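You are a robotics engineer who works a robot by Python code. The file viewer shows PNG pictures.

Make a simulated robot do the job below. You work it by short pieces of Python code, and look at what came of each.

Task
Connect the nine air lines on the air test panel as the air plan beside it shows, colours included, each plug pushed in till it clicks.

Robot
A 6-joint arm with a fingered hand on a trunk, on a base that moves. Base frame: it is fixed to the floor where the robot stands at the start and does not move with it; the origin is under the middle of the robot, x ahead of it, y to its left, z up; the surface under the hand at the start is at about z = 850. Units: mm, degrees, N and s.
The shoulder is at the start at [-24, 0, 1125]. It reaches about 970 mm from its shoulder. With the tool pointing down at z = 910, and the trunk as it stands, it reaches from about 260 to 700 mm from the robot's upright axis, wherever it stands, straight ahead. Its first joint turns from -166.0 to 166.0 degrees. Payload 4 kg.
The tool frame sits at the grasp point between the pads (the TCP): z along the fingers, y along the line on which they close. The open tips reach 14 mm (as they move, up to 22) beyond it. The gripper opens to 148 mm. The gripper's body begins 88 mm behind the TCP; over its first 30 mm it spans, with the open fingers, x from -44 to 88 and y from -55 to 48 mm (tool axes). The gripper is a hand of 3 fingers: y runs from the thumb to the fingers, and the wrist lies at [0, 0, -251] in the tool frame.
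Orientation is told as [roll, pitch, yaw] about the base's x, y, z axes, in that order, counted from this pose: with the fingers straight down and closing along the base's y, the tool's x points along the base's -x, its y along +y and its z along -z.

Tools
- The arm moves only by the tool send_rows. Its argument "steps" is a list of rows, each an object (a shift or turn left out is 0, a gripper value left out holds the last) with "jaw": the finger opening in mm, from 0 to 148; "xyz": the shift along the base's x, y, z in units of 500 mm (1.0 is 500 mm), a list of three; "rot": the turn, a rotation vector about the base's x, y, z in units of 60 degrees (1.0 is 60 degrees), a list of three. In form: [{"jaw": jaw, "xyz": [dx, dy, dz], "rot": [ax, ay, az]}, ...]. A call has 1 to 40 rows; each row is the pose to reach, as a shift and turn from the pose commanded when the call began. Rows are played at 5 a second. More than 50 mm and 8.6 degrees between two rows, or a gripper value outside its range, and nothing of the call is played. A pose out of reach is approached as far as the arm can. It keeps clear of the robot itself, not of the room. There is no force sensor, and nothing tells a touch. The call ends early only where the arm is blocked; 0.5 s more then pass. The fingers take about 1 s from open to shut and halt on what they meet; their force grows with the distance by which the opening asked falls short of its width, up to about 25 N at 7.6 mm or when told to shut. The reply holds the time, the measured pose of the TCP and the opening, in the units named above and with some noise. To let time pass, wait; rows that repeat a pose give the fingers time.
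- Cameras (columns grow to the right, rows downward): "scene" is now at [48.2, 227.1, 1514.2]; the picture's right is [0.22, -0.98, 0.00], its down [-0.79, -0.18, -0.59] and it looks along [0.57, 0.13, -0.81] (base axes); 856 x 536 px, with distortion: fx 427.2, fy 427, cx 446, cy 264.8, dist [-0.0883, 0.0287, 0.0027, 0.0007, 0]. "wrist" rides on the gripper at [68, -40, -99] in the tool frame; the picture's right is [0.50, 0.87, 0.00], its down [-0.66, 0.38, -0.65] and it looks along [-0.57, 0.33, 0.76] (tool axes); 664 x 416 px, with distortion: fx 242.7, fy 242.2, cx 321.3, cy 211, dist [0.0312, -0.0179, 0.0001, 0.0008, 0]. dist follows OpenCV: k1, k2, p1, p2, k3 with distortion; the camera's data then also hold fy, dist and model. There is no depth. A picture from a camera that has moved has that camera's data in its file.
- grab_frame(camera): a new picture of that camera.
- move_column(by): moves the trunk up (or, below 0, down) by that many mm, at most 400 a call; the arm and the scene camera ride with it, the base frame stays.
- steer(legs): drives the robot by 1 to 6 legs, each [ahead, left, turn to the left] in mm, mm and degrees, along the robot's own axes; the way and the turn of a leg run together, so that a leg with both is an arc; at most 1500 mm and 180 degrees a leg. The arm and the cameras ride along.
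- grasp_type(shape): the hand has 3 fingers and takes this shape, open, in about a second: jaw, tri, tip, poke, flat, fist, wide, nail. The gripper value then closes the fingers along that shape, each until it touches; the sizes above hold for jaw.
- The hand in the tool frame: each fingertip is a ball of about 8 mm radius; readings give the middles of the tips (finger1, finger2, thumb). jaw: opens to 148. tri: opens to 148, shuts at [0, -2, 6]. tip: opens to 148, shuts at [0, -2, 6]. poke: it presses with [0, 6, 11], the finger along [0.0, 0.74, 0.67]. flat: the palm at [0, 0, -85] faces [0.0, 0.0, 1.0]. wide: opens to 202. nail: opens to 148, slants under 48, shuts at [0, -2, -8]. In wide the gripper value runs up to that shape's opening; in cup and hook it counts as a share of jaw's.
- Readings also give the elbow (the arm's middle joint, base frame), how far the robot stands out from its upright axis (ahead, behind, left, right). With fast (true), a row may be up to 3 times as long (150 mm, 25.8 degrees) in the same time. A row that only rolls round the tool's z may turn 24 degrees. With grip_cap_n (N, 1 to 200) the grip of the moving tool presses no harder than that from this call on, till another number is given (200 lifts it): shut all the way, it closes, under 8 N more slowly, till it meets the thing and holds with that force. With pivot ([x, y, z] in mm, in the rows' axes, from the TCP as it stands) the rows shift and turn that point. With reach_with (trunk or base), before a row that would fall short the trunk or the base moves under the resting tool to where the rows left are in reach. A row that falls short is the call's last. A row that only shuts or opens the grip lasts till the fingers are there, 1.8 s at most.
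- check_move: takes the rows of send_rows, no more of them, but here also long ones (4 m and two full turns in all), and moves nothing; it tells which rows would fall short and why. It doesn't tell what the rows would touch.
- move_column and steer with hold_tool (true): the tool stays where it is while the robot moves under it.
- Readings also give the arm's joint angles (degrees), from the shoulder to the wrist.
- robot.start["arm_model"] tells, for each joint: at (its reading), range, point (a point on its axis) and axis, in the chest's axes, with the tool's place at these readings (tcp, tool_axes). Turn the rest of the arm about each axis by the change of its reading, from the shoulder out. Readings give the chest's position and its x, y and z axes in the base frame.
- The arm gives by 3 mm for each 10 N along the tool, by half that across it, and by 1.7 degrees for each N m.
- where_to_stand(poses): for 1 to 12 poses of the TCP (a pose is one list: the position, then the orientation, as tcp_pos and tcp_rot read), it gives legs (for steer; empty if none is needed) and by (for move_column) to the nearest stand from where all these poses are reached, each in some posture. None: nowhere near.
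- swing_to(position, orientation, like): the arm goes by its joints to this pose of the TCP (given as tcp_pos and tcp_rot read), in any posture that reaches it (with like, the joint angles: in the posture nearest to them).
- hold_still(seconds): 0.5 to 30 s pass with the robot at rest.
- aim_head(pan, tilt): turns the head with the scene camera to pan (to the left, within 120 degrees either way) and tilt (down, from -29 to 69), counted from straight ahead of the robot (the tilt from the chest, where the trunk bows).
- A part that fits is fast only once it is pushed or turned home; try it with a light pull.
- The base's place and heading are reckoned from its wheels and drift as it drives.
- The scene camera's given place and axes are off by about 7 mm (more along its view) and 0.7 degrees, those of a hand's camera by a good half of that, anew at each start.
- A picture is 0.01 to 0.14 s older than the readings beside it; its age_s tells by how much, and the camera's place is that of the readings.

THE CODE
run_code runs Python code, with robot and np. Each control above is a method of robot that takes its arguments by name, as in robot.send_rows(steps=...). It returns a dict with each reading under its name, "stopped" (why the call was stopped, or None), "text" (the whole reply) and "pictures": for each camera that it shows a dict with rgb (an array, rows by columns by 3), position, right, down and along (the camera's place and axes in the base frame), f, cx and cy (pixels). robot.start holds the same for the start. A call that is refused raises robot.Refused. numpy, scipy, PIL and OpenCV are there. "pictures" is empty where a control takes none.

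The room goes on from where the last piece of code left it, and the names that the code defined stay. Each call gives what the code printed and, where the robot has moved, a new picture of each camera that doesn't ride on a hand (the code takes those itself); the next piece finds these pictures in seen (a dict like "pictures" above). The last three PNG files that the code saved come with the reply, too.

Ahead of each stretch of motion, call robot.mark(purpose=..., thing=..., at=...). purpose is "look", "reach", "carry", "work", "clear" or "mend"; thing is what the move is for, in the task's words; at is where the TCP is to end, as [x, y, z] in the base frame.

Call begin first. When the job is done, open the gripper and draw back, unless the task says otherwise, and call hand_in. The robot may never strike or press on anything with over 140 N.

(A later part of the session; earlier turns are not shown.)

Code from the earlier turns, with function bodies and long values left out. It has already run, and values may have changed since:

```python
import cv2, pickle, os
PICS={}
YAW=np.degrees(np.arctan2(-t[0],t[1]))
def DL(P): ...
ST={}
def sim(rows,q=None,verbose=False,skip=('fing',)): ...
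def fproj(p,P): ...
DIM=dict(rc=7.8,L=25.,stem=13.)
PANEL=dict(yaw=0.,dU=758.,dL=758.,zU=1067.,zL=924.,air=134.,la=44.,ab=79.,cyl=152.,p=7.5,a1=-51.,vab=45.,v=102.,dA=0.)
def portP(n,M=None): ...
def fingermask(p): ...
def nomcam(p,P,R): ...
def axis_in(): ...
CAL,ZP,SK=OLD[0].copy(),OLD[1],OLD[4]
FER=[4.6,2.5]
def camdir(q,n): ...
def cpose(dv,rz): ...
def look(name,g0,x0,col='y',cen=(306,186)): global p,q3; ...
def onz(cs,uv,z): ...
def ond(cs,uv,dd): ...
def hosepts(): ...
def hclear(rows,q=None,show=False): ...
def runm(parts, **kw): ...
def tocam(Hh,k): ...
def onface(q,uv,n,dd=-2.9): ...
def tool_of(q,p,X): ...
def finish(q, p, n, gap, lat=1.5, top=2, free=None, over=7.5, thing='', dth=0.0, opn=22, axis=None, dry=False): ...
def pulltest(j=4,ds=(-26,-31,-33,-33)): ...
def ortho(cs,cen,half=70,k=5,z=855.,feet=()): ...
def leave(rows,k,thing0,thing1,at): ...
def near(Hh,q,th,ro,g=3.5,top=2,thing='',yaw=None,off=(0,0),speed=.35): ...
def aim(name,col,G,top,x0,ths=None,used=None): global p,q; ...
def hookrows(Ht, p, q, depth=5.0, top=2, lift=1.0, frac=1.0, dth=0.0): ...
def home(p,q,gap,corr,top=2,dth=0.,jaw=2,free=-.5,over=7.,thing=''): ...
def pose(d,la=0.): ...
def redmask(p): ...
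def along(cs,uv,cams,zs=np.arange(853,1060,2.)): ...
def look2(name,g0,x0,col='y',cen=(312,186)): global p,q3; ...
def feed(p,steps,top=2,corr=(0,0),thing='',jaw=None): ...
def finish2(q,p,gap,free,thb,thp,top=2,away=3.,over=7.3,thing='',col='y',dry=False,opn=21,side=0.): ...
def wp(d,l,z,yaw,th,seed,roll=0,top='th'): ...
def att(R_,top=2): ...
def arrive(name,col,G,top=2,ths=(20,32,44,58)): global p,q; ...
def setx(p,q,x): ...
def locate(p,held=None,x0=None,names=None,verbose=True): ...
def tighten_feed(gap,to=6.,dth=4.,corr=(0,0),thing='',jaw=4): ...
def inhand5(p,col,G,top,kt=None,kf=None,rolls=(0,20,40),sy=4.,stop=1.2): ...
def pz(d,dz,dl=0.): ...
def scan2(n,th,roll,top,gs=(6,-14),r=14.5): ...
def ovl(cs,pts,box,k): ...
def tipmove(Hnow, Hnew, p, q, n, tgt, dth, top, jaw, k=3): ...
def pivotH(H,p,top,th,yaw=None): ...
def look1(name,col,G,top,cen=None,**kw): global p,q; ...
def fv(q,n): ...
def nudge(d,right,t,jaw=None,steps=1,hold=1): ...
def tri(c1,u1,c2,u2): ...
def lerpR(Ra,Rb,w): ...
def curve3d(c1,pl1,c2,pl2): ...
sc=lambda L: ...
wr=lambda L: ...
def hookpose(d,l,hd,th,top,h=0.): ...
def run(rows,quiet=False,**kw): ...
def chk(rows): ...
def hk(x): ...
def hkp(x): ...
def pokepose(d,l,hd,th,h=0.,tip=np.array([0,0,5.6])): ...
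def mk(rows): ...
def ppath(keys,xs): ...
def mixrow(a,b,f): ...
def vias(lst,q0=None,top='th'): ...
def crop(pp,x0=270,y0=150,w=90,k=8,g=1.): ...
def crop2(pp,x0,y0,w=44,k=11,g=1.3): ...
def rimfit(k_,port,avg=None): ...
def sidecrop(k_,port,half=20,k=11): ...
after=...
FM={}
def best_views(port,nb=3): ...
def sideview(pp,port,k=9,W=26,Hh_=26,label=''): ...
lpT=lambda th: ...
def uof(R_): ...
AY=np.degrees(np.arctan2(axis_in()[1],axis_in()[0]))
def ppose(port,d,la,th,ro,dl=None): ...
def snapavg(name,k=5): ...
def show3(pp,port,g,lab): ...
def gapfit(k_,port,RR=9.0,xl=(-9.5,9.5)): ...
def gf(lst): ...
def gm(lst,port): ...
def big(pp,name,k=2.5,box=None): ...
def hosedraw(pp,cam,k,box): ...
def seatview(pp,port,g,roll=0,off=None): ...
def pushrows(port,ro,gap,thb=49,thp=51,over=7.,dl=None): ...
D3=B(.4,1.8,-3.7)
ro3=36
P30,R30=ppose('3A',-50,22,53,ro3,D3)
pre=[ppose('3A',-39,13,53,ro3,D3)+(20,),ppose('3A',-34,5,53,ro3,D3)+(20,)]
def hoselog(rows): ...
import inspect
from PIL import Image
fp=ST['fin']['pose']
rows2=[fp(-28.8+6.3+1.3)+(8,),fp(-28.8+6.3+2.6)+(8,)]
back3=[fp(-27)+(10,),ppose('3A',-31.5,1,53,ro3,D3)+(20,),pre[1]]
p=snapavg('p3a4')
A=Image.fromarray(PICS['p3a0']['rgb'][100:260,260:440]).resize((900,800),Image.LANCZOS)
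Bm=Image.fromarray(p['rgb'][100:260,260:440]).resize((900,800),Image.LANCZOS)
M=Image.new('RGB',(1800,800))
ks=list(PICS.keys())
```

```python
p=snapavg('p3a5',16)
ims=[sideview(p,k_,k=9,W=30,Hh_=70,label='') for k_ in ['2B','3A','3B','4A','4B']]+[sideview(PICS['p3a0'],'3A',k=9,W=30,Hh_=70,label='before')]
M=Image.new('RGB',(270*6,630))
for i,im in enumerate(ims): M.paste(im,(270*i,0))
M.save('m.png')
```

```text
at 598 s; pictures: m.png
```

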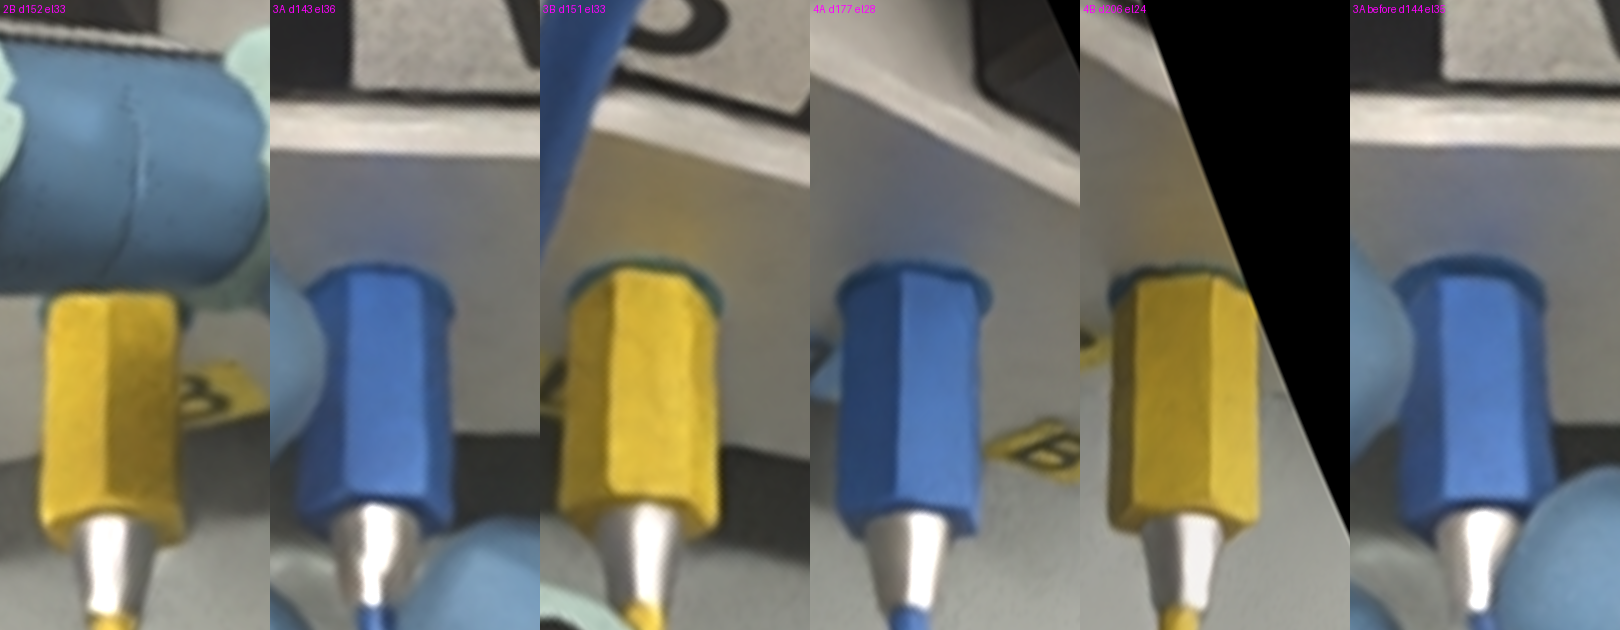

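```python
print(ST['tips'])
rows=[pre[0],(P30,R30,20)]
sim(rows)
r=run(rows)
p=snapavg('p3a6',12); print(ST['tips'])
gf([('p3a6','3A'),('p3a6','3B'),('p3a6','4A'),('p3a6','4B')])
ims=[sideview(p,k_,k=9,W=30,Hh_=70,label='') for k_ in ['3A','3B','4A','4B']]+[sideview(PICS['toV3d'],'3A',k=9,W=30,Hh_=70,label='before')]
M=Image.new('RGB',(270*5,630))
for i,im in enumerate(ims): M.paste(im,(270*i,0))
M.save('m.png'); Image.fromarray(p['rgb']).resize((1328,832),Image.LANCZOS).save('w.png')
```

```text
[[ 13.3  10.8  -9.8]
 [-14.6   8.6  -8.3]
 [  0.6 -17.8  -8.3]]
rows 2 end q [  5.79  35.38 116.61   1.91 -40.39 137.81] max dq 3 max err 0.0 clear (37, 'plugs', 'cam', 0)
t 599.1 tcp [ 711.62 -233.41  943.9 ] err [-1.75  0.34  1.61] rot err 0.11 open 19.8 q [  6.1  34.7 117.2   1.4 -40.3 138. ]
[[ 16.3  10.4  -8.5]
 [-14.6   8.6  -8.3]
 [  0.6 -17.8  -8.3]]
3A p3a6 gap 0.10 [-2.8 -1.8 14.   0.1  0.7] res 0.76 n 407 el 37
3B p3a6 gap 0.30 [-3.4 -1.2 11.   0.3  0.7] res 1.04 n 444 el 35
4A p3a6 gap 1.05 [-3.5 -0.3 21.8  1.1  0.7] res 0.84 n 526 el 30
4B p3a6 gap 0.56 [-3.4 -0.1 50.1  0.6  0.6] res 1.17 n 579 el 26
at 599 s; pictures: scene, m.png, w.png
```

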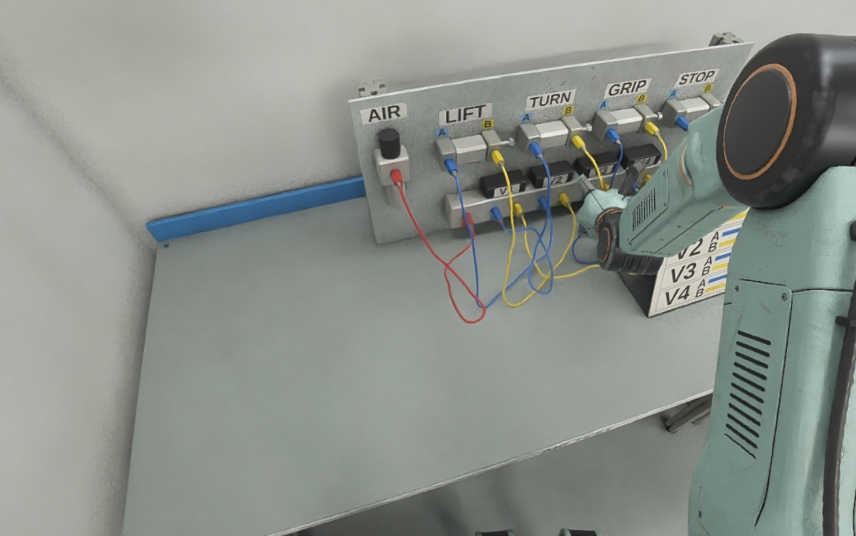

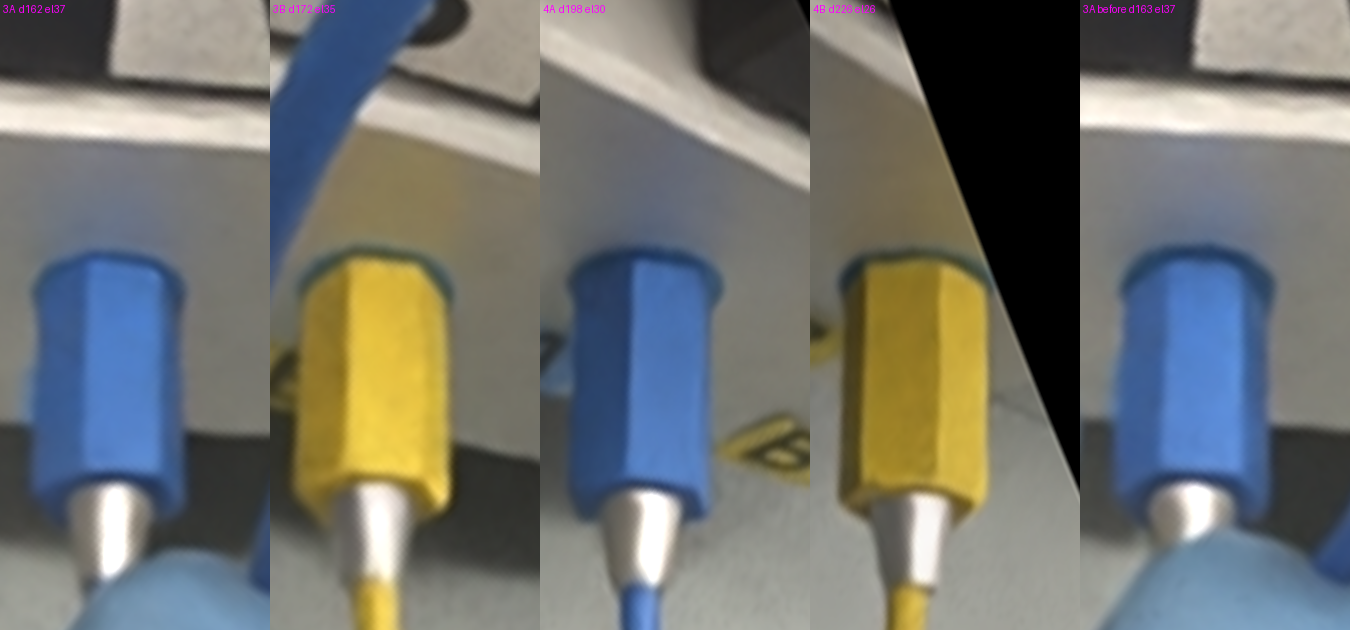

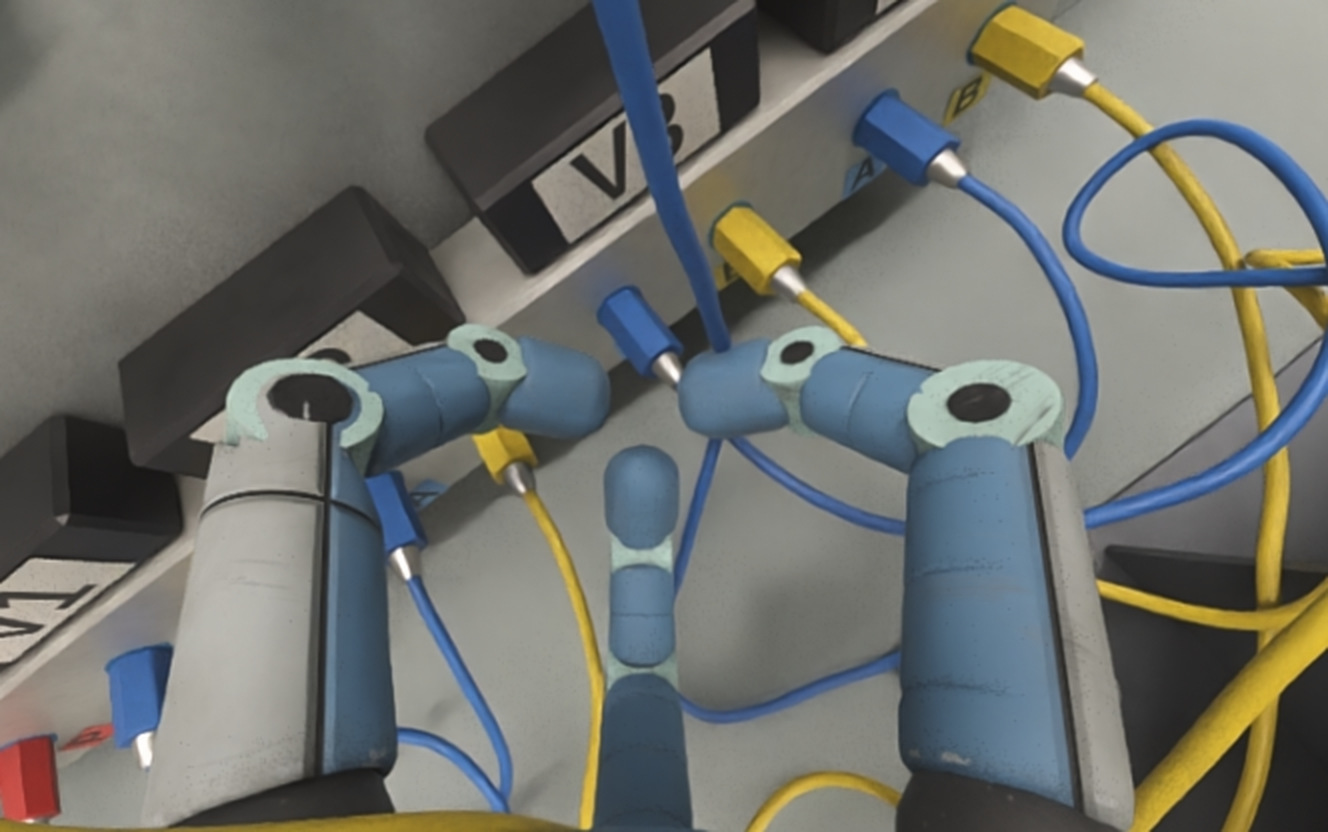

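```python
seq={'LA':['h10','la0','la1','la2','air0','air3'],'AIR':['air0','air1','air2','air3','air3b'],'P':['pp0','pp1','pp2','toV3a','toV3b'],
'4B':['w207','w208','w209','b3b4','b3b5','b3b8','b3b11'],'4A':['b3b8','b3b9','b3b10','b3b11','y3a3','y3a6','y3a10'],'3B':['y3a7','y3a8','y3a9','y3a10','b2b5'],'3A':['b2b7','b2b8','b2b9','y1b2','y1b5','y1b8']}
import time
for k_,v in seq.items():
    t0=time.time(); gf([(x,k_) for x in v]); print(round(time.time()-t0))
```

```text
LA h10 gap 1.35 [-1.2 -3.  17.1  1.4  0.7] res 0.77 n 220 el 44
LA la0 gap 2.03 [-1.3 -2.7 21.9  2.   0.8] res 0.58 n 256 el 32
LA la1 gap 0.00 [-0.8 -3.  23.9  0.   0.9] res 0.55 n 440 el 32
LA la2 gap -0.11 [-0.5 -3.2 25.6 -0.1  0.9] res 0.63 n 521 el 34
LA air0 gap 1.64 [ 3.2 -4.  63.   1.6  0.7] res 0.91 n 154 el 38
LA air3 gap 1.24 [-1.7 -0.7 12.7  1.2  1.3] res 0.80 n 404 el 38
15
AIR air0 gap 0.62 [-1.  -4.1 64.6  0.6  0.9] res 0.88 n 419 el 35
AIR air1 gap -0.07 [-0.4 -4.1  3.  -0.1  0.9] res 0.89 n 481 el 35
AIR air2 gap -0.01 [-0.2 -3.4  4.2 -0.   0.9] res 0.93 n 525 el 36
AIR air3 gap -0.11 [ 0.2 -3.2 64.  -0.1  0.8] res 1.00 n 447 el 34
AIR air3b gap -0.09 [ 0.2 -3.2  4.2 -0.1  0.9] res 0.97 n 445 el 34
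11
P pp0 gap 0.54 [-0.9 -2.8  4.8  0.5  1. ] res 0.84 n 401 el 36
P pp1 gap 0.26 [-0.4 -4.1  0.1  0.3  1. ] res 0.81 n 428 el 35
P pp2 gap -0.07 [-0.9 -3.6  0.8 -0.1  1. ] res 0.86 n 414 el 34
P toV3a gap 0.27 [ 0.2 -2.7  6.   0.3  0.9] res 0.78 n 144 el 42
P toV3b gap 0.49 [-0.1 -3.3 27.1  0.5  0.8] res 1.03 n 350 el 27
10
4B w207 gap 3.14 [-4.6  0.7 53.9  3.1  0.9] res 2.38 n 446 el 25
4B w208 gap 0.03 [-4.3  0.4 54.9  0.   0.8] res 1.29 n 440 el 23
4B w209 gap -0.20 [-5.5  2.  53.9 -0.2  0.7] res 1.56 n 452 el 25
4B b3b4 gap -1.50 [-3.5 -1.7 55.1 -1.5  0.8] res 1.56 n 344 el 28
4B b3b5 gap 0.64 [-3.5  0.2 51.8  0.6  0.7] res 1.55 n 404 el 27
4B b3b8 gap 0.45 [-5.5 -0.  57.9  0.4  0.6] res 1.14 n 361 el 23
4B b3b11 gap 0.45 [-4.9  1.5 56.5  0.4  0.6] res 1.31 n 367 el 24
15
4A b3b8 gap 0.59 [-5.5 -0.6 29.2  0.6  0.6] res 1.29 n 455 el 29
4A b3b9 gap -0.83 [-3.7 -4.8 27.2 -0.8  1.3] res 1.12 n 220 el 27
4A b3b10 gap 0.07 [-4.6  0.1 27.   0.1  0.6] res 0.66 n 310 el 29
4A b3b11 gap 0.06 [-5.4  0.9 27.8  0.1  0.6] res 0.68 n 376 el 30
4A y3a3 gap 0.45 [-3.2 -0.2 25.9  0.5  0.7] res 0.82 n 385 el 34
4A y3a6 gap 0.87 [-3.5  0.2 27.7  0.9  0.7] res 0.97 n 373 el 25
4A y3a10 gap 0.78 [-4.1 -0.9 31.4  0.8  0.7] res 0.92 n 381 el 28
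14
3B y3a7 gap 0.08 [-2.5 -1.2 37.1  0.1  0.9] res 1.93 n 465 el 28
3B y3a8 gap 0.63 [-4.8  0.8 30.9  0.6  0.6] res 1.44 n 509 el 35
3B y3a9 gap 0.17 [-3.1 -0.6 20.9  0.2  0.6] res 1.46 n 510 el 33
3B y3a10 gap 0.07 [-4.  -1.9 21.4  0.1  0.6] res 1.35 n 543 el 36
3B b2b5 gap 0.23 [-3.5  0.  22.9  0.2  0.6] res 1.30 n 468 el 31
11
3A b2b7 gap 0.34 [-1.5 -0.5 78.5  0.3  0.6] res 1.24 n 437 el 33
3A b2b8 gap 0.50 [-4.8 -1.1 26.4  0.5  0.6] res 0.74 n 380 el 32
3A b2b9 gap 0.47 [-4.2 -1.7 24.6  0.5  0.8] res 0.66 n 373 el 33
3A y1b2 gap 2.56 [-2.1 -1.  19.1  2.6  0.8] res 0.75 n 70 el 22
3A y1b5 gap 0.89 [-1.2  0.7  6.1  0.9  0.7] res 0.72 n 219 el 22
3A y1b8 gap -0.71 [-1.7 -1.7  3.2 -0.7  1.2] res 0.96 n 162 el 26
12
at 599 s; pictures: none, as the robot has not moved
```

```python
print(FER,SK,AY,YAW,PANEL)
AIN=axis_in(); ALF=np.cross([0,0,1.],AIN); AUP=np.array([0,0,1.])
GEO=dict(rc=7.95,L=25.,RR=9.,th=.0,f0=FER[0],f1=FER[1],fl=-SK-12.5)
def ycc(I):
    I=I.astype('f8'); Y=I@[.299,.587,.114]; return np.dstack([Y,(I[...,2]-Y)*.564,(I[...,0]-Y)*.713])
def psd(uv,G):
    uv=cv2.convexHull(uv.astype('f4'),returnPoints=False).ravel(),uv; h,uv=uv; V=uv[h]; E=np.roll(V,-1,0)-V; ln=np.linalg.norm(E,axis=1); k=ln>1e-6; V,E,ln=V[k],E[k],ln[k]
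    N=np.c_[E[:,1],-E[:,0]]/ln[:,None]; s=np.sign(((V-V.mean(0))*N).sum(1).mean()); N=(N*s).astype('f4')
    return (G@N.T-(V*N).sum(1).astype('f4')).max(-1)
class View:
    def __init__(s,k_,port):
        s.k,s.port=k_,port; pp=PICS[k_]; s.q=nomcam(pp,pp['P'],pp['R']); s.c=portP(port); w=s.q['position']-s.c; s.dist=np.linalg.norm(w); s.w=w/s.dist
        s.el=np.degrees(np.arcsin(-s.w@AIN)); s.up=AIN-s.w*(AIN@s.w); s.up/=np.linalg.norm(s.up); s.rt=np.cross(s.up,s.w); s.az=np.degrees(np.arctan2(s.w@ALF,s.w@AUP))
        uv=fproj(s.q,np.array([s.c-AIN*a+s.rt*b+s.up*c for a in(0,34) for b in(-15,15) for c in(-11,12)])); s.x0,s.y0=np.maximum(uv.min(0).astype(int),0); s.x1,s.y1=np.minimum(uv.max(0).astype(int)+1,[664,416])
        s.rgb=pp['rgb'][s.y0:s.y1,s.x0:s.x1]; s.I=ycc(s.rgb); s.H,s.W=s.I.shape[:2]
        X,Y=np.meshgrid((np.arange(s.W*2)-.5)/2+s.x0,(np.arange(s.H*2)-.5)/2+s.y0); s.G=np.dstack([X,Y]).astype('f4')
        s.fm=cv2.dilate(fingermask(s.q).astype('u1'),np.ones((3,3)))[s.y0:s.y1,s.x0:s.x1]>0
    def geo(s,ox,oy,gap,tl,tu,roll,g=GEO,dz=0.,sl=0.,su=0.):
        c=s.c+s.rt*ox+s.up*oy+s.w*dz; a=AIN-ALF*np.radians(tl)-AUP*np.radians(tu); a/=np.linalg.norm(a); y=np.cross(AUP,a); y/=np.linalg.norm(y); z=np.cross(a,y)
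        f=c+AIN*5-a*(5+gap)+ALF*sl+AUP*su; t=np.radians(roll+np.arange(6)*60); U=np.outer(np.cos(t),y)+np.outer(np.sin(t),z); hv=np.vstack([f+g['rc']*U,f-a*g['L']+g['rc']*U])
        t=np.arange(24)*np.pi/12; C=np.outer(np.cos(t),ALF)+np.outer(np.sin(t),AUP); col=np.vstack([c+C*g['RR']*1.003,c+C*g['RR']*1.003+AIN*g['th']])
        yy=s.rt-a*(s.rt@a); yy/=np.linalg.norm(yy); zz=np.cross(yy,a); zz*=np.sign(zz@s.w); C=np.outer(np.cos(t),yy)+np.outer(np.sin(t),zz)
        fer=np.vstack([f-a*g['L']+C*g['f0'],f-a*(g['L']+g['fl'])+C*g['f1']])
        vis=[i for i in range(6) if (U[i]+U[(i+1)%6])@(s.q['position']-hv[i])>0]
        return fproj(s.q,col),fproj(s.q,hv),fproj(s.q,fer),vis,fproj(s.q,np.array([f,f-a*g['L'],c]))
    def layers(s,*v,**kw):
        col,hv,fer,vis,ax=s.geo(*v,**kw); cov=lambda uv:np.clip(.5-psd(uv,s.G)*2,0,1); D=ax[1]-ax[0]; T=((s.G-ax[0])@D/(D@D)-.5).astype('f4'); Lt=((s.G-ax[0])@np.array([-D[1],D[0]])/(D@D)).astype('f4')
        F=cov(fer); P=cov(hv); Cc=cov(col)*(1-P)*(1-F); Ls=[Cc,Cc*Lt*3,Cc*(Lt*3)**2]; fs=[cov(hv[[i,(i+1)%6,(i+1)%6+6,i+6]]) for i in vis]+[cov(hv[6:])]; tot=sum(fs)+1e-6
        for f in fs: f=f/tot*P*(1-F); Ls+=[f,f*T]
        ss=[cov(fer[[i,i+2,i+26,i+24]]) for i in range(0,12,2)]; tot=sum(ss)+1e-3
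        Ls+=[F*x/tot for x in ss]+[F*1e-3/tot]
        return Ls,np.clip(Cc+P+F,0,1)
    def setup(s,*v,**kw):
        col,hv,fer,vis,ax=s.geo(*v,**kw); Gp=s.G[::2,::2]+.25; sd=np.minimum(np.minimum(psd(col,Gp),psd(hv,Gp)),psd(fer,Gp)); D=ax[1]-ax[0]; T=(Gp-ax[0])@D/(D@D)
        s.m=(sd<2.6)&(T<1.12)&~s.fm; hole=((sd<2.2)|s.fm).astype('u1'); bg=cv2.inpaint(np.ascontiguousarray(s.rgb),hole,3,cv2.INPAINT_TELEA); s.bg=ycc(bg); s.wt=np.ones(s.m.sum()); s.T=T; s.sd=sd
    def res(s,sy,sc_,shp,*v,full=False,**kw):
        Ls,A=s.layers(*v,**kw); S=np.dstack(Ls+[A]).astype('f4'); S=(S[::2,::2]+S[1::2,::2]+S[::2,1::2]+S[1::2,1::2])/4; out=[]; mod=np.zeros_like(s.I)
        for ch,sg,sh,w_ in (([0],sy,shp,1.),([1,2],sc_,0,1.)):
            Bq=cv2.GaussianBlur(S,(9,9),sg)
            if sh: Bq=Bq+sh*(Bq-cv2.GaussianBlur(Bq,(9,9),1.2))
            Bm=Bq[s.m].astype('f8'); Xm=Bm[:,:-1]*s.wt[:,None]; Yv=(s.I[s.m][:,ch]-(1-Bm[:,-1:])*s.bg[s.m][:,ch])
            co=np.linalg.solve(Xm.T@Xm+1e-4*np.eye(Xm.shape[1]),Xm.T@(Yv*s.wt[:,None])); e=Yv-Bm[:,:-1]@co; out.append(e*w_)
            if full: mod[...,ch]=Bq[...,:-1]@co+(1-Bq[...,-1:])*s.bg[...,ch]
        e=np.hstack(out)
        return (e,mod) if full else (e*s.wt[:,None]).ravel()
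def fit1(k_,port,init=None,g=GEO,tilt=True):
    V=View(k_,port)
    if init is None:
        gg,v,c,mm,el=gapfit(k_,port); init=(v[0],v[1],v[2])
    return V,init
V,init=fit1('p3a6','3A'); print(init,V.el,V.az,V.H,V.W)
def showfit(V,sy,sc_,shp,*v,k=7,**kw):
    e,mod=V.res(sy,sc_,shp,*v,full=True,**kw); Y=mod[...,0]; Bc=Y+mod[...,1]/.564; Rr=Y+mod[...,2]/.713; Gc=(Y-.299*Rr-.114*Bc)/.587; M=np.clip(np.dstack([Rr,Gc,Bc]),0,255)
    Dd=np.where(V.m[...,None],np.clip(128+4*(V.rgb-M),0,255),0); return Image.fromarray(np.hstack([V.rgb,M,Dd]).astype('u1')).resize((V.W*3*k,V.H*k),Image.NEAREST)
v=(init[0],init[1],0,0,0,init[2]); V.setup(*v); t0=time.time(); e=V.res(.6,1.,0,*v); print(time.time()-t0,e.std())
showfit(V,.6,1.,0,*v).save('m.png')
```

```text
[np.float64(5.422134350375569), np.float64(3.1183779714070874)] -22.322526458111618 16.166962491547146 16.766962491547147 {'yaw': -0.6, 'dU': 755.3, 'dL': 755.3, 'zU': 1068.6, 'zL': 928.6, 'air': 134.4, 'la': 44.4, 'ab': 80.0, 'cyl': 150.0, 'p': 9.4, 'a1': -48.6, 'vab': 44.0, 'v': 100.0, 'dA': 0.0}
(np.float64(-2.834931187228672), np.float64(-1.7970167003570556), np.float64(14.01468999973721)) 36.86666953004036 5.950353123087858 98 92
0.10329389572143555 7.1569567885977845
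at 599 s; pictures: m.png
```

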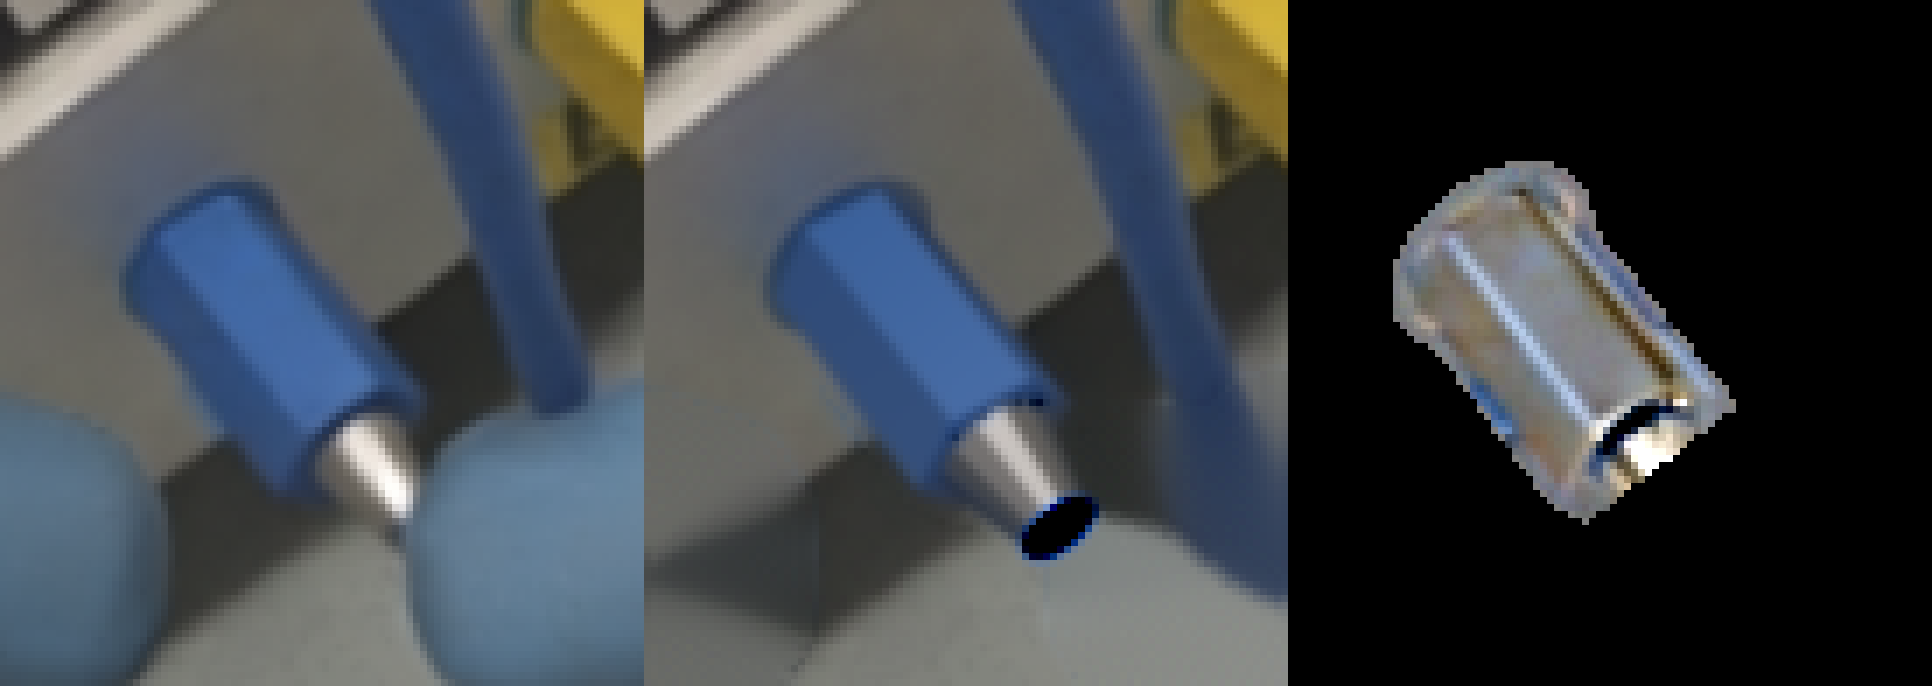

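```python
def tighten(V,*v,**kw):
    col,hv,fer,vis,ax=V.geo(*v,**kw); uv=np.vstack([col,hv]); pp=PICS[V.k]
    V.x0,V.y0=np.maximum(uv.min(0).astype(int)-7,0); V.x1,V.y1=np.minimum(uv.max(0).astype(int)+8,[664,416])
    V.rgb=pp['rgb'][V.y0:V.y1,V.x0:V.x1]; V.I=ycc(V.rgb); V.H,V.W=V.I.shape[:2]
    X,Y=np.meshgrid((np.arange(V.W*2)-.5)/2+V.x0,(np.arange(V.H*2)-.5)/2+V.y0); V.G=np.dstack([X,Y]).astype('f4')
    V.fm=cv2.dilate(fingermask(V.q).astype('u1'),np.ones((3,3)))[V.y0:V.y1,V.x0:V.x1]>0
    V.setup(*v,**kw)
def psd(uv,G):
    h=cv2.convexHull(uv.astype('f4'),returnPoints=False).ravel(); V=uv[h]; E=np.roll(V,-1,0)-V; ln=np.linalg.norm(E,axis=1); k=ln>1e-6; V,E,ln=V[k],E[k],ln[k]
    N=np.c_[E[:,1],-E[:,0]]/ln[:,None]; N=(N*np.sign(((V-V.mean(0))*N).sum(1).mean())).astype('f4')
    return (N@G.reshape(-1,2).T-(V*N).sum(1).astype('f4')[:,None]).max(0).reshape(G.shape[:2])
def gn(f,x0,steps,it=8,rew=None):
    x=np.array(x0,float); steps=np.array(steps,float)
    for i in range(it):
        if rew: rew(x,i)
        e=f(x); J=np.array([(f(x+np.eye(len(x))[j]*steps[j])-e) for j in range(len(x))]).T
        dx=-np.linalg.solve(J.T@J+1e-3*np.diag(np.diag(J.T@J))+1e-6*np.eye(len(x)),J.T@e); dx=np.clip(dx,-25,25)*steps; a=1.
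        while a>.1 and (f(x+a*dx)**2).sum()>(e**2).sum(): a/=2
        x=x+a*dx
        if i>2 and np.abs(a*dx/steps).max()<.3: break
    return x,f(x),np.sqrt(np.diag(np.linalg.inv(J.T@J+1e-6*np.eye(len(x)))))*steps*e.std()
def reweight(V,e,c=5.): V.wt=1/np.sqrt(1+((e**2).sum(1)/c**2))
def fitall(k_,port,init):
    V=View(k_,port); best=None
    for ro in (init[2],-init[2],init[2]+30):
        v=(init[0],init[1],0,0,0,ro); tighten(V,*v); c=np.abs(V.res(.6,1.,0,*v)).mean()
        if best is None or c<best[0]: best=(c,v)
    v=best[1]; tighten(V,*v)
    def un(x): return x[:3],x[3:9],dict(g=dict(GEO,rc=x[9],L=x[10],f0=x[11],th=x[12]))
    def f(x): a,b,kw=un(x); return V.res(*a,*b,**kw)
    def rew(x,i):
        a,b,kw=un(x)
        if i in(1,3): V.setup(*b,**kw)
        reweight(V,V.res(*a,*b,full=True,**kw)[0])
    x,e,sd=gn(f,np.r_[.6,1.,.2,v,7.95,25,5.2,.5],[.02,.03,.05,.03,.03,.04,.1,.1,.4,.03,.04,.03,.04],10,rew); print(k_,port,'el %.0f az %.0f d %.0f'%(V.el,V.az,V.dist),x.round(2),round(e.std(),2)); a,b,kw=un(x)
    return showfit(V,*a,*b,k=6,**kw)
t0=time.time()
ims=[fitall('p3a6','3A',(-2.8,-1.8,14)),fitall('toV3d','3A',(-2.2,-1.1,9)),fitall('p3a6','4A',(-3.5,-.3,22)),fitall('p3a6','3B',(-3.4,-1.2,11))]; print(time.time()-t0)
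M=Image.new('RGB',(max(i.size[0] for i in ims),sum(i.size[1] for i in ims))); y=0
for i in ims: M.paste(i,(0,y)); y+=i.size[1]
M.save('m.png')
```

```text
p3a6 3A el 37 az 6 d 162 [ 0.63  1.33 -0.23 -2.8  -1.74  0.11  0.06 -0.55  7.43  7.94 24.99  5.23
 -0.01] 1.41
toV3d 3A el 37 az 5 d 163 [ 0.61  1.32 -0.36 -2.22 -1.08  1.    0.13 -0.3   5.12  7.99 24.02  5.27
  0.02] 1.57
p3a6 4A el 30 az 41 d 198 [  0.73   1.28  -0.16  -3.4   -0.46   0.65   0.11  -0.43 -19.9    7.94
  24.78   5.11   0.18] 1.49
p3a6 3B el 35 az 24 d 172 [  0.72   1.3    0.21  -3.35  -1.12   0.27  -0.15  -0.44 -12.49   7.99
  24.85   5.29  -0.04] 1.7
10.287973403930664
at 599 s; pictures: m.png
```

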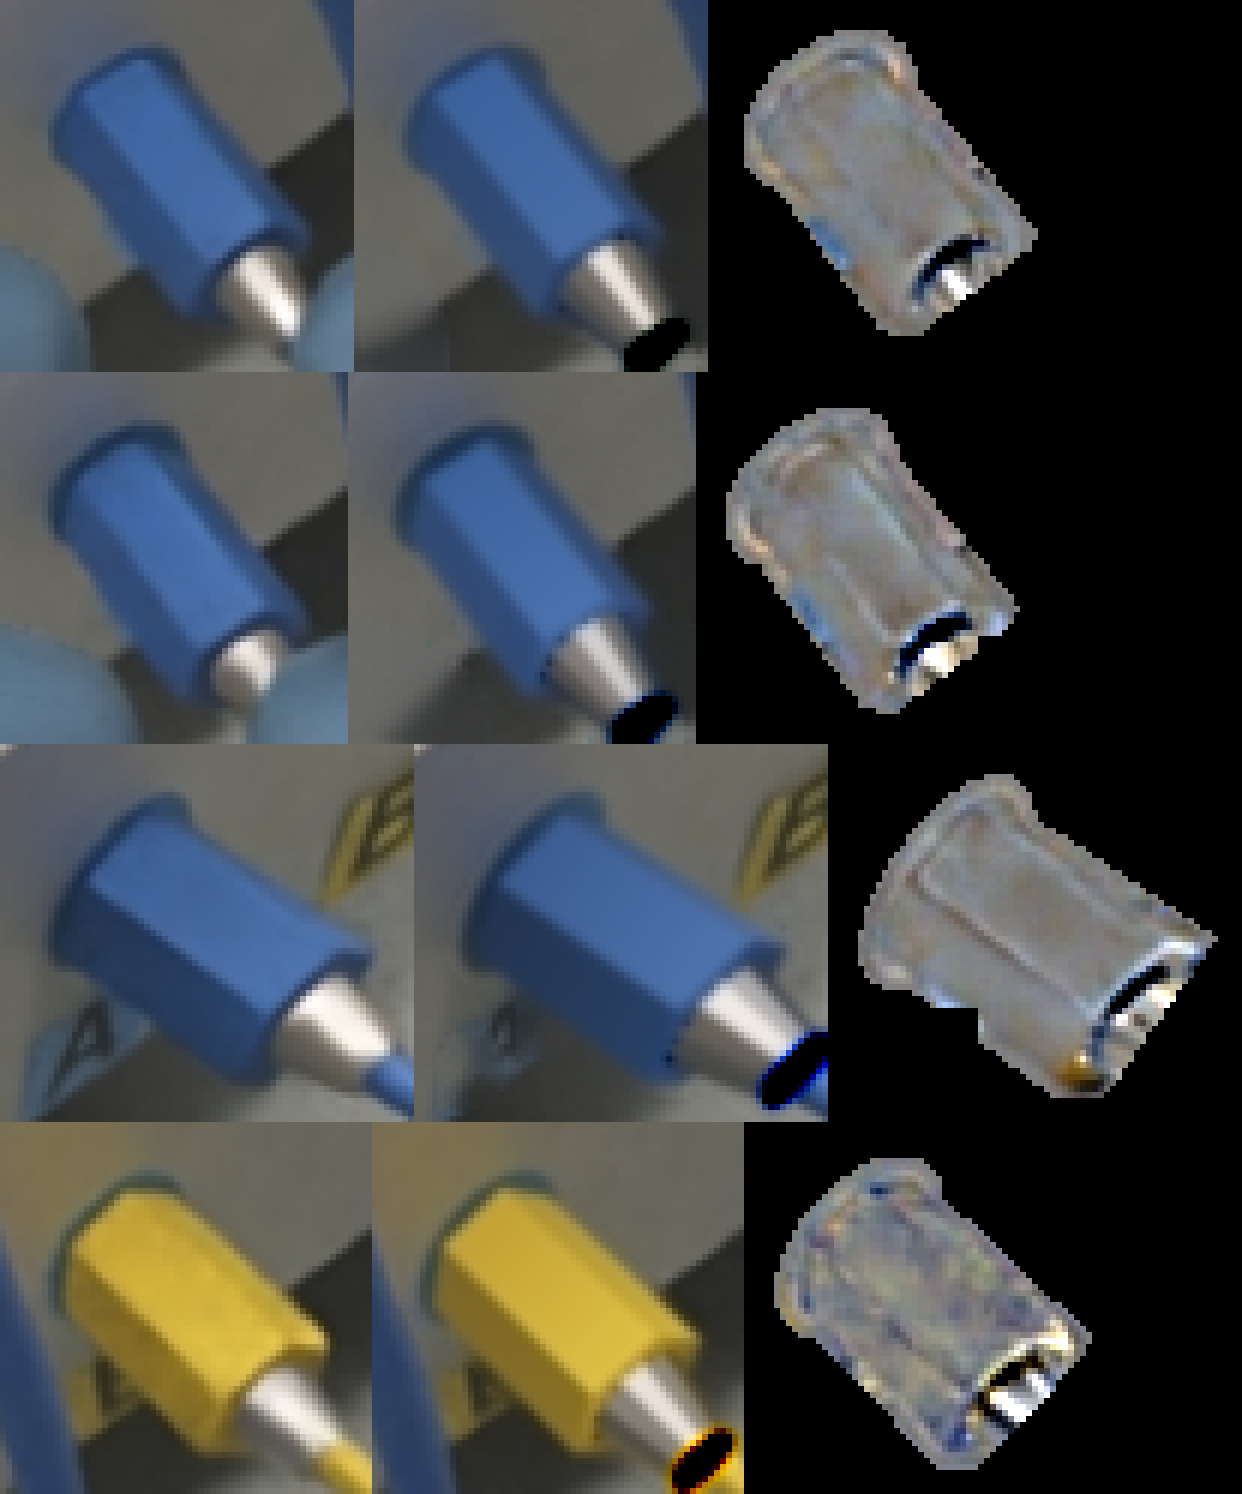

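```python
GEO.update(rc=8.,L=26.,f0=5.,th=0.)
def fitall(k_,port,init,c=8.):
    V=View(k_,port); best=None
    for ro in (init[2],-init[2],init[2]+30,-init[2]+15,-init[2]-15):
        v=(init[0],init[1],0.3,0,0,ro); tighten(V,*v); c_=np.abs(V.res(.65,1.3,0,*v)).mean()
        if best is None or c_<best[0]: best=(c_,v)
    v=best[1]; tighten(V,*v)
    def un(x): return (x[0],1.3,0),x[1:7],dict(g=dict(GEO,rc=x[7],L=x[8],f0=x[9]))
    def f(x): a,b,kw=un(x); return V.res(*a,*b,**kw)
    def rew(x,i):
        a,b,kw=un(x)
        if i in(1,3): V.setup(*b,**kw)
        reweight(V,V.res(*a,*b,full=True,**kw)[0],25 if i<3 else c)
    x,e,sd=gn(f,np.r_[.65,v,8,26,5.],[.02,.03,.03,.04,.1,.1,.4,.03,.04,.03],12,rew); print(k_,port,'el %.0f az %.0f d %.0f'%(V.el,V.az,V.dist),x.round(2),round(e.std(),2),'rear %.2f'%(x[3]+x[8])); a,b,kw=un(x)
    return showfit(V,*a,*b,k=5,**kw)
np.set_printoptions(linewidth=200)
ims=[fitall('p3a6','3A',(-2.8,-1.8,8)),fitall('toV3d','3A',(-2.2,-1.1,6)),fitall('p3a6','4A',(-3.5,-.3,20)),fitall('p3a6','3B',(-3.4,-1.2,12)),fitall('p3a6','4B',(-3.4,-.1,50))]
for k_,po,i_ in [('p3a5','3A',(-3.4,-3.1,8)),('p3a5','3B',(-3.6,-2.3,12)),('p3a5','4A',(-3.5,-1.8,20)),('p3a5','4B',(-3.3,-1.5,50)),('toV3b','3A',(-3,-2.5,6)),('b3b11','4A',(-5.4,.9,24)),('y3a10','4A',(-4.1,-.9,24))]: fitall(k_,po,i_)
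M=Image.new('RGB',(max(i.size[0] for i in ims),sum(i.size[1] for i in ims))); y=0
for i in ims: M.paste(i,(0,y)); y+=i.size[1]
M.save('m.png')
```

```text
p3a6 3A el 37 az 6 d 162 [ 0.75 -2.67 -1.87  0.26  0.54  1.13  7.11  7.92 25.91  4.73] 1.73 rear 26.17
toV3d 3A el 37 az 5 d 163 [ 0.66 -2.06 -1.07  1.27  0.83  0.05  5.42  8.   25.18  4.58] 1.79 rear 26.45
p3a6 4A el 30 az 41 d 198 [  0.74  -3.46  -0.33   0.92   0.4    0.04 -19.6    7.95  25.59   4.87] 1.71 rear 26.51
p3a6 3B el 35 az 24 d 172 [  0.68  -3.25  -1.1    0.55   0.63   0.69 -12.78   7.94  25.71   4.51] 2.15 rear 26.26
p3a6 4B el 26 az 51 d 226 [  0.59  -3.31  -0.1    0.6    0.48  -0.03 -60.89   8.02  25.71   4.92] 2.05 rear 26.32
p3a5 3A el 36 az 2 d 143 [ 0.86 -3.15 -3.15  0.08  0.63  0.96 10.38  8.18 26.23  5.24] 2.09 rear 26.31
p3a5 3B el 33 az 23 d 151 [  0.64  -3.48  -2.32   0.38   0.63   0.33 -12.84   8.07  26.01   4.89] 2.45 rear 26.39
p3a5 4A el 28 az 42 d 177 [  0.68  -3.48  -1.69   0.99   0.99   0.55 -19.59   7.91  25.69   4.29] 1.69 rear 26.69
p3a5 4B el 24 az 52 d 206 [  0.59  -3.32  -1.41   0.75   0.26  -0.21 -60.5    8.07  25.76   4.92] 2.01 rear 26.51
toV3b 3A el 42 az 12 d 210 [ 0.71 -3.01 -2.46  1.21  1.19 -0.18  5.13  8.16 25.27  4.79] 1.74 rear 26.48
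b3b11 4A el 30 az 47 d 138 [  0.67  -5.45   0.98   1.09   3.48   2.12 -17.79   8.28  25.35   4.11] 2.02 rear 26.44
y3a10 4A el 28 az 53 d 172 [  0.67  -4.13  -0.93   0.73   0.15  -0.48 -20.57   7.99  24.37   8.04] 2.09 rear 25.10
at 599 s; pictures: m.png
```

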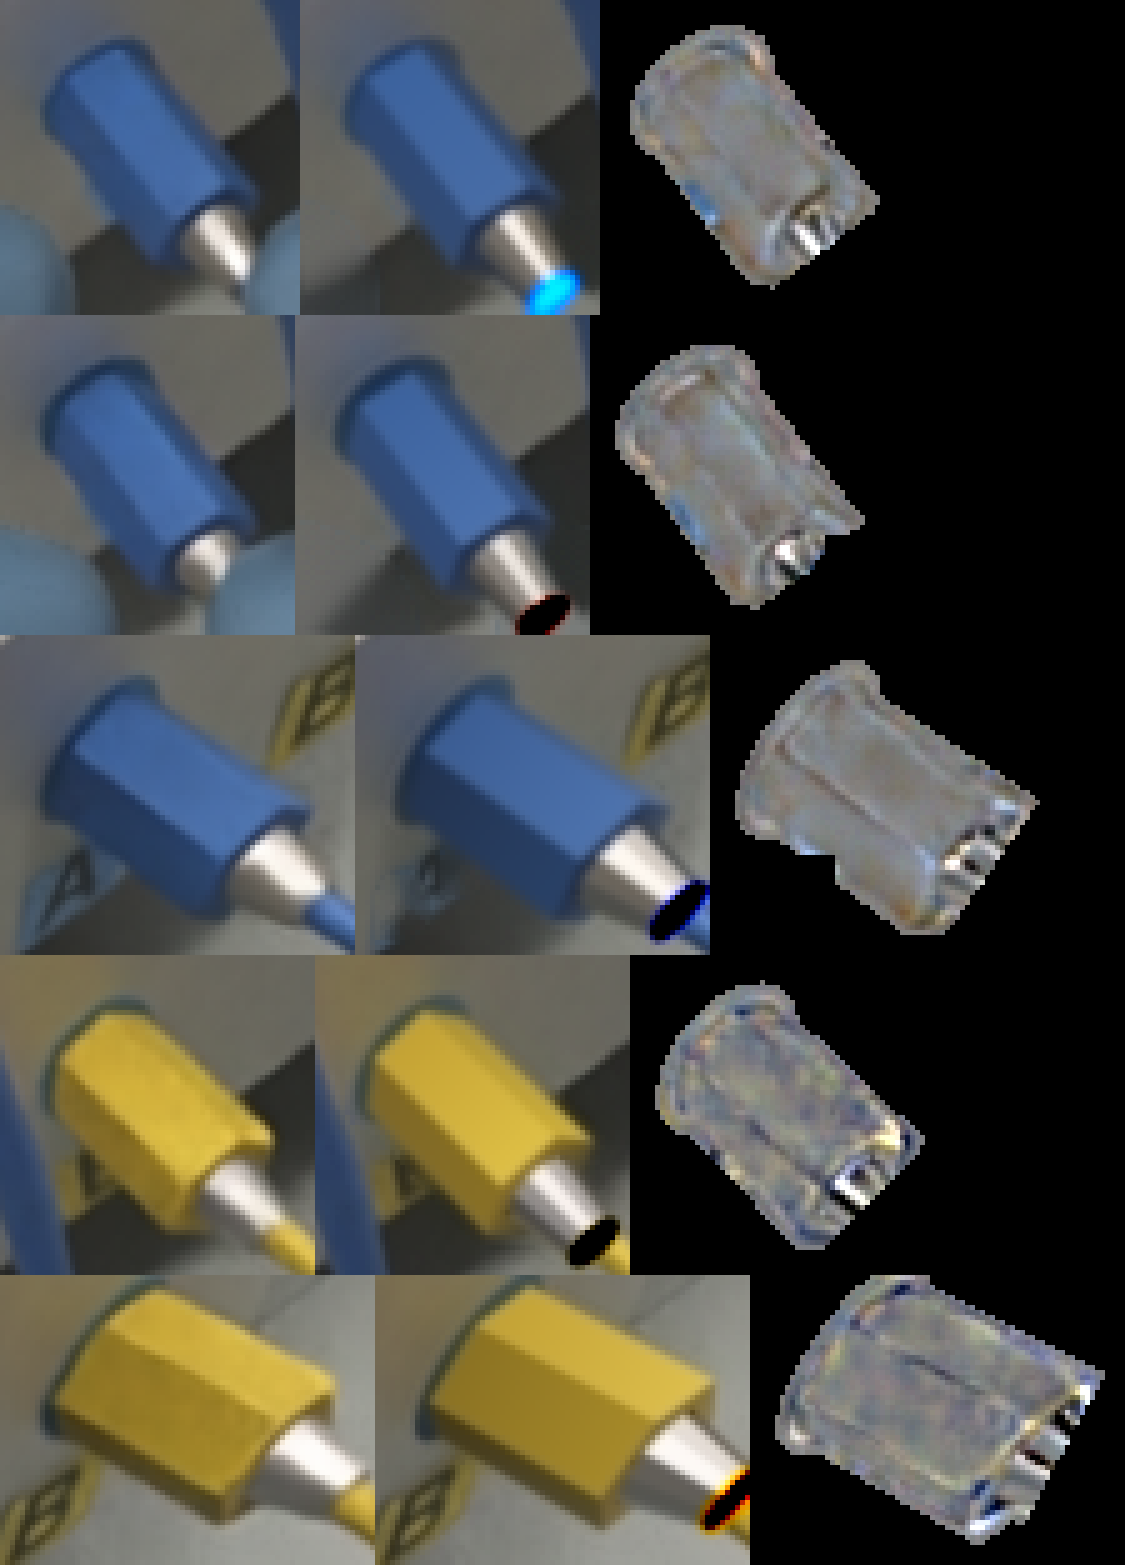

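```python
GEO.update(rc=8.,L=25.7,f0=4.75,th=0.)
def rawres(V,v): return V.res(.68,1.3,0,*v,full=True)[0]
def fitgap(k_,port,init=None,roll=None,show=False):
    V=View(k_,port)
    if init is None:
        gg,v,c,mm,el=gapfit(k_,port); init=v[:2]
    best=None; v=(init[0],init[1],0.4,.5,.3,0); tighten(V,*v)
    if V.m.sum()<250: raise ValueError('hidden')
    for ro in (range(0,60,6) if roll is None else [roll]):
        v=(init[0],init[1],0.4,.5,.3,ro); c_=np.minimum(np.linalg.norm(rawres(V,v),axis=1),20).mean()
        if best is None or c_<best[0]: best=(c_,v)
    v=best[1]
    un=lambda x:(x[0],x[1],x[2],x[3],.3,x[4])
    def f(x): return np.r_[V.res(.68,1.3,0,*un(x)),(x[3]-.5)*6]
    def rew(x,i):
        if i in(1,3): V.setup(*un(x))
        reweight(V,rawres(V,un(x)),20 if i<3 else 8)
    x,e,sd=gn(f,[v[0],v[1],v[2],v[3],v[5]],[.03,.03,.04,.1,.4],9,rew)
    out=dict(k=k_,port=port,x=x,res=e.std(),n=int(V.m.sum()),el=V.el,az=V.az,d=V.dist,sd=sd[2])
    if show: out['im']=showfit(V,.68,1.3,0,*un(x),k=4)
    return out
def pr(o): print('%-4s %-7s gap %5.2f  (o %5.1f %5.1f tl %4.1f roll %3.0f) res %.2f n %4d el %2.0f az %3.0f d %3.0f'%(o['port'],o['k'],o['x'][2],o['x'][0],o['x'][1],o['x'][3],o['x'][4]%60,o['res'],o['n'],o['el'],o['az'],o['d']))
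def views(port,start,nb=5,dmax=260):
    out=[]; ks=list(PICS.keys())
    for k_ in ks[ks.index(start):]:
        pp=PICS[k_]
        if pp['rgb'].shape[1]!=664: continue
        qq=nomcam(pp,pp['P'],pp['R']); c=portP(port); w=qq['position']-c; dist=np.linalg.norm(w); el=np.degrees(np.arcsin(-w@AIN/dist)); cs=(-w@qq['along'])/dist
        if dist>dmax or not 10<el<52 or cs<.6: continue
        u_=camdir(qq,port); uv=fproj(qq,np.array([c+u_*9,c+u_*7-AIN*4,c+u_*7-AIN*24,c-AIN*28]))
        if not ((uv>8).all() and (uv<[656,408]).all()): continue
        if k_ not in FM: FM[k_]=cv2.dilate(fingermask(qq).astype('u1'),np.ones((3,3)))
        if any(FM[k_][int(y),int(x)] for x,y in uv[:3]): continue
        out.append((dist*cs**1.5,k_))
    out.sort(); sel=[]
    for o in out:
        if all(np.linalg.norm(PICS[o[1]]['P']-PICS[s_]['P'])>12 for s_ in sel): sel.append(o[1])
    return sel[:nb]
ks=list(PICS.keys()); aft={k_:ks[ks.index(v)+1] for k_,v in after.items()}; aft.update({'P':'toV3a','AIR':'air3','LA':'air0','3A':'p3a4'})
VW={k_:views(k_,aft[k_]) for k_ in aft}; print(VW)
RES={}
t0=time.time()
for po in ['3A','3B','4A','4B']:
    RES[po]=[]
    for k_ in VW[po]:
        try: o=fitgap(k_,po,show=True); pr(o); RES[po].append(o)
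        except Exception as e: print(po,k_,e)
pr(fitgap('toV3d','3A')); pr(fitgap('toV3b','3A')); print(time.time()-t0)
```

```text
{'P': [], 'AIR': ['air3'], 'LA': [], '2A': ['y2a6', 'b2b5', 'b2b9', 'y1b5', 'y1b2'], '4B': ['p3a2', 'toV3d', 'b3a17', 'b2b5', 'b3b8'], '4A': ['p3a1', 'p3a6', 'b2b5', 'y3a10', 'y3a3'], '3B': ['p3a1', 'b2a5', 'b2b5', 'p3a6', 'y2b6'], 'SB': ['b2a4', 'b2a3'], '3A': ['p3a4', 'p3a6'], 'SA': ['y4a3'], 'GB': [], 'GA': ['y2b5'], '2B': ['y2a6', 'b1b8', 'b1b3', 'y2a8', 'toV3b'], '1B': ['b1a7', 'b1a2', 'p3a1', 'p3a6', 'toV3c'], '1A': ['pp2', 'p3a4', 'pp0', 'p3a6', 'la1'], 'TB': [], 'TA': ['y1a6'], 'LB': ['la1']}
3A   p3a4    gap  0.33  (o  -3.0  -3.0 tl  0.6 roll   9) res 2.00 n 1603 el 36 az   2 d 143
3A   p3a6    gap  0.29  (o  -2.7  -1.8 tl  0.6 roll   8) res 1.79 n 1500 el 37 az   6 d 162
3B   p3a1    gap  0.53  (o   0.8  -2.2 tl  0.6 roll  28) res 3.19 n 2223 el 33 az  22 d 145
3B   b2a5    gap -0.16  (o  -0.9  -0.1 tl -0.2 roll  46) res 2.30 n 1736 el 13 az -10 d 245
3B   b2b5    gap  0.59  (o  -3.6   0.1 tl  0.6 roll  46) res 2.32 n 1691 el 31 az  37 d 158
3B   p3a6    gap  0.48  (o  -3.3  -1.1 tl  0.5 roll  48) res 2.18 n 1636 el 35 az  24 d 172
3B   y2b6    gap  0.27  (o  -0.8  -1.6 tl  0.5 roll  47) res 2.11 n 1576 el 15 az  10 d 249
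4A   p3a1    gap -0.29  (o  -2.5  -2.6 tl  1.3 roll  27) res 2.33 n 2688 el 27 az  42 d 171
4A   p3a6    gap  0.76  (o  -3.5  -0.4 tl  0.6 roll  41) res 1.72 n 1892 el 30 az  41 d 198
4A   b2b5    gap  0.73  (o  -3.1   0.4 tl  1.0 roll  40) res 1.93 n 1504 el 25 az  52 d 193
4A   y3a10   gap  1.00  (o  -3.8  -0.9 tl  0.6 roll  36) res 2.36 n  832 el 28 az  53 d 172
4A   y3a3    gap  0.52  (o  -3.2  -0.2 tl  0.9 roll  39) res 1.80 n 1186 el 34 az  48 d 176
4B   p3a2    gap  0.46  (o  -2.3  -0.3 tl  1.0 roll  60) res 2.03 n 2969 el 22 az  52 d 200
4B   toV3d   gap  0.63  (o  -2.1   0.1 tl  0.6 roll  59) res 2.20 n 2178 el 26 az  50 d 225
4B   b3a17   gap  0.46  (o  -1.4  -0.6 tl  1.2 roll   1) res 1.95 n 1835 el 13 az  18 d 257
4B   b2b5    gap  0.72  (o  -2.5   0.5 tl  1.4 roll  59) res 2.26 n 1514 el 21 az  59 d 227
4B   b3b8    gap  0.64  (o  -5.3  -0.1 tl  3.2 roll   0) res 2.78 n  748 el 23 az  60 d 170
3A   toV3d   gap  0.79  (o  -2.1  -1.2 tl  0.8 roll   6) res 1.82 n 1483 el 37 az   5 d 163
3A   toV3b   gap  0.92  (o  -3.0  -2.5 tl  1.3 roll   5) res 1.76 n 1013 el 42 az  12 d 210
71.22779297828674
at 599 s; pictures: none, as the robot has not moved
```

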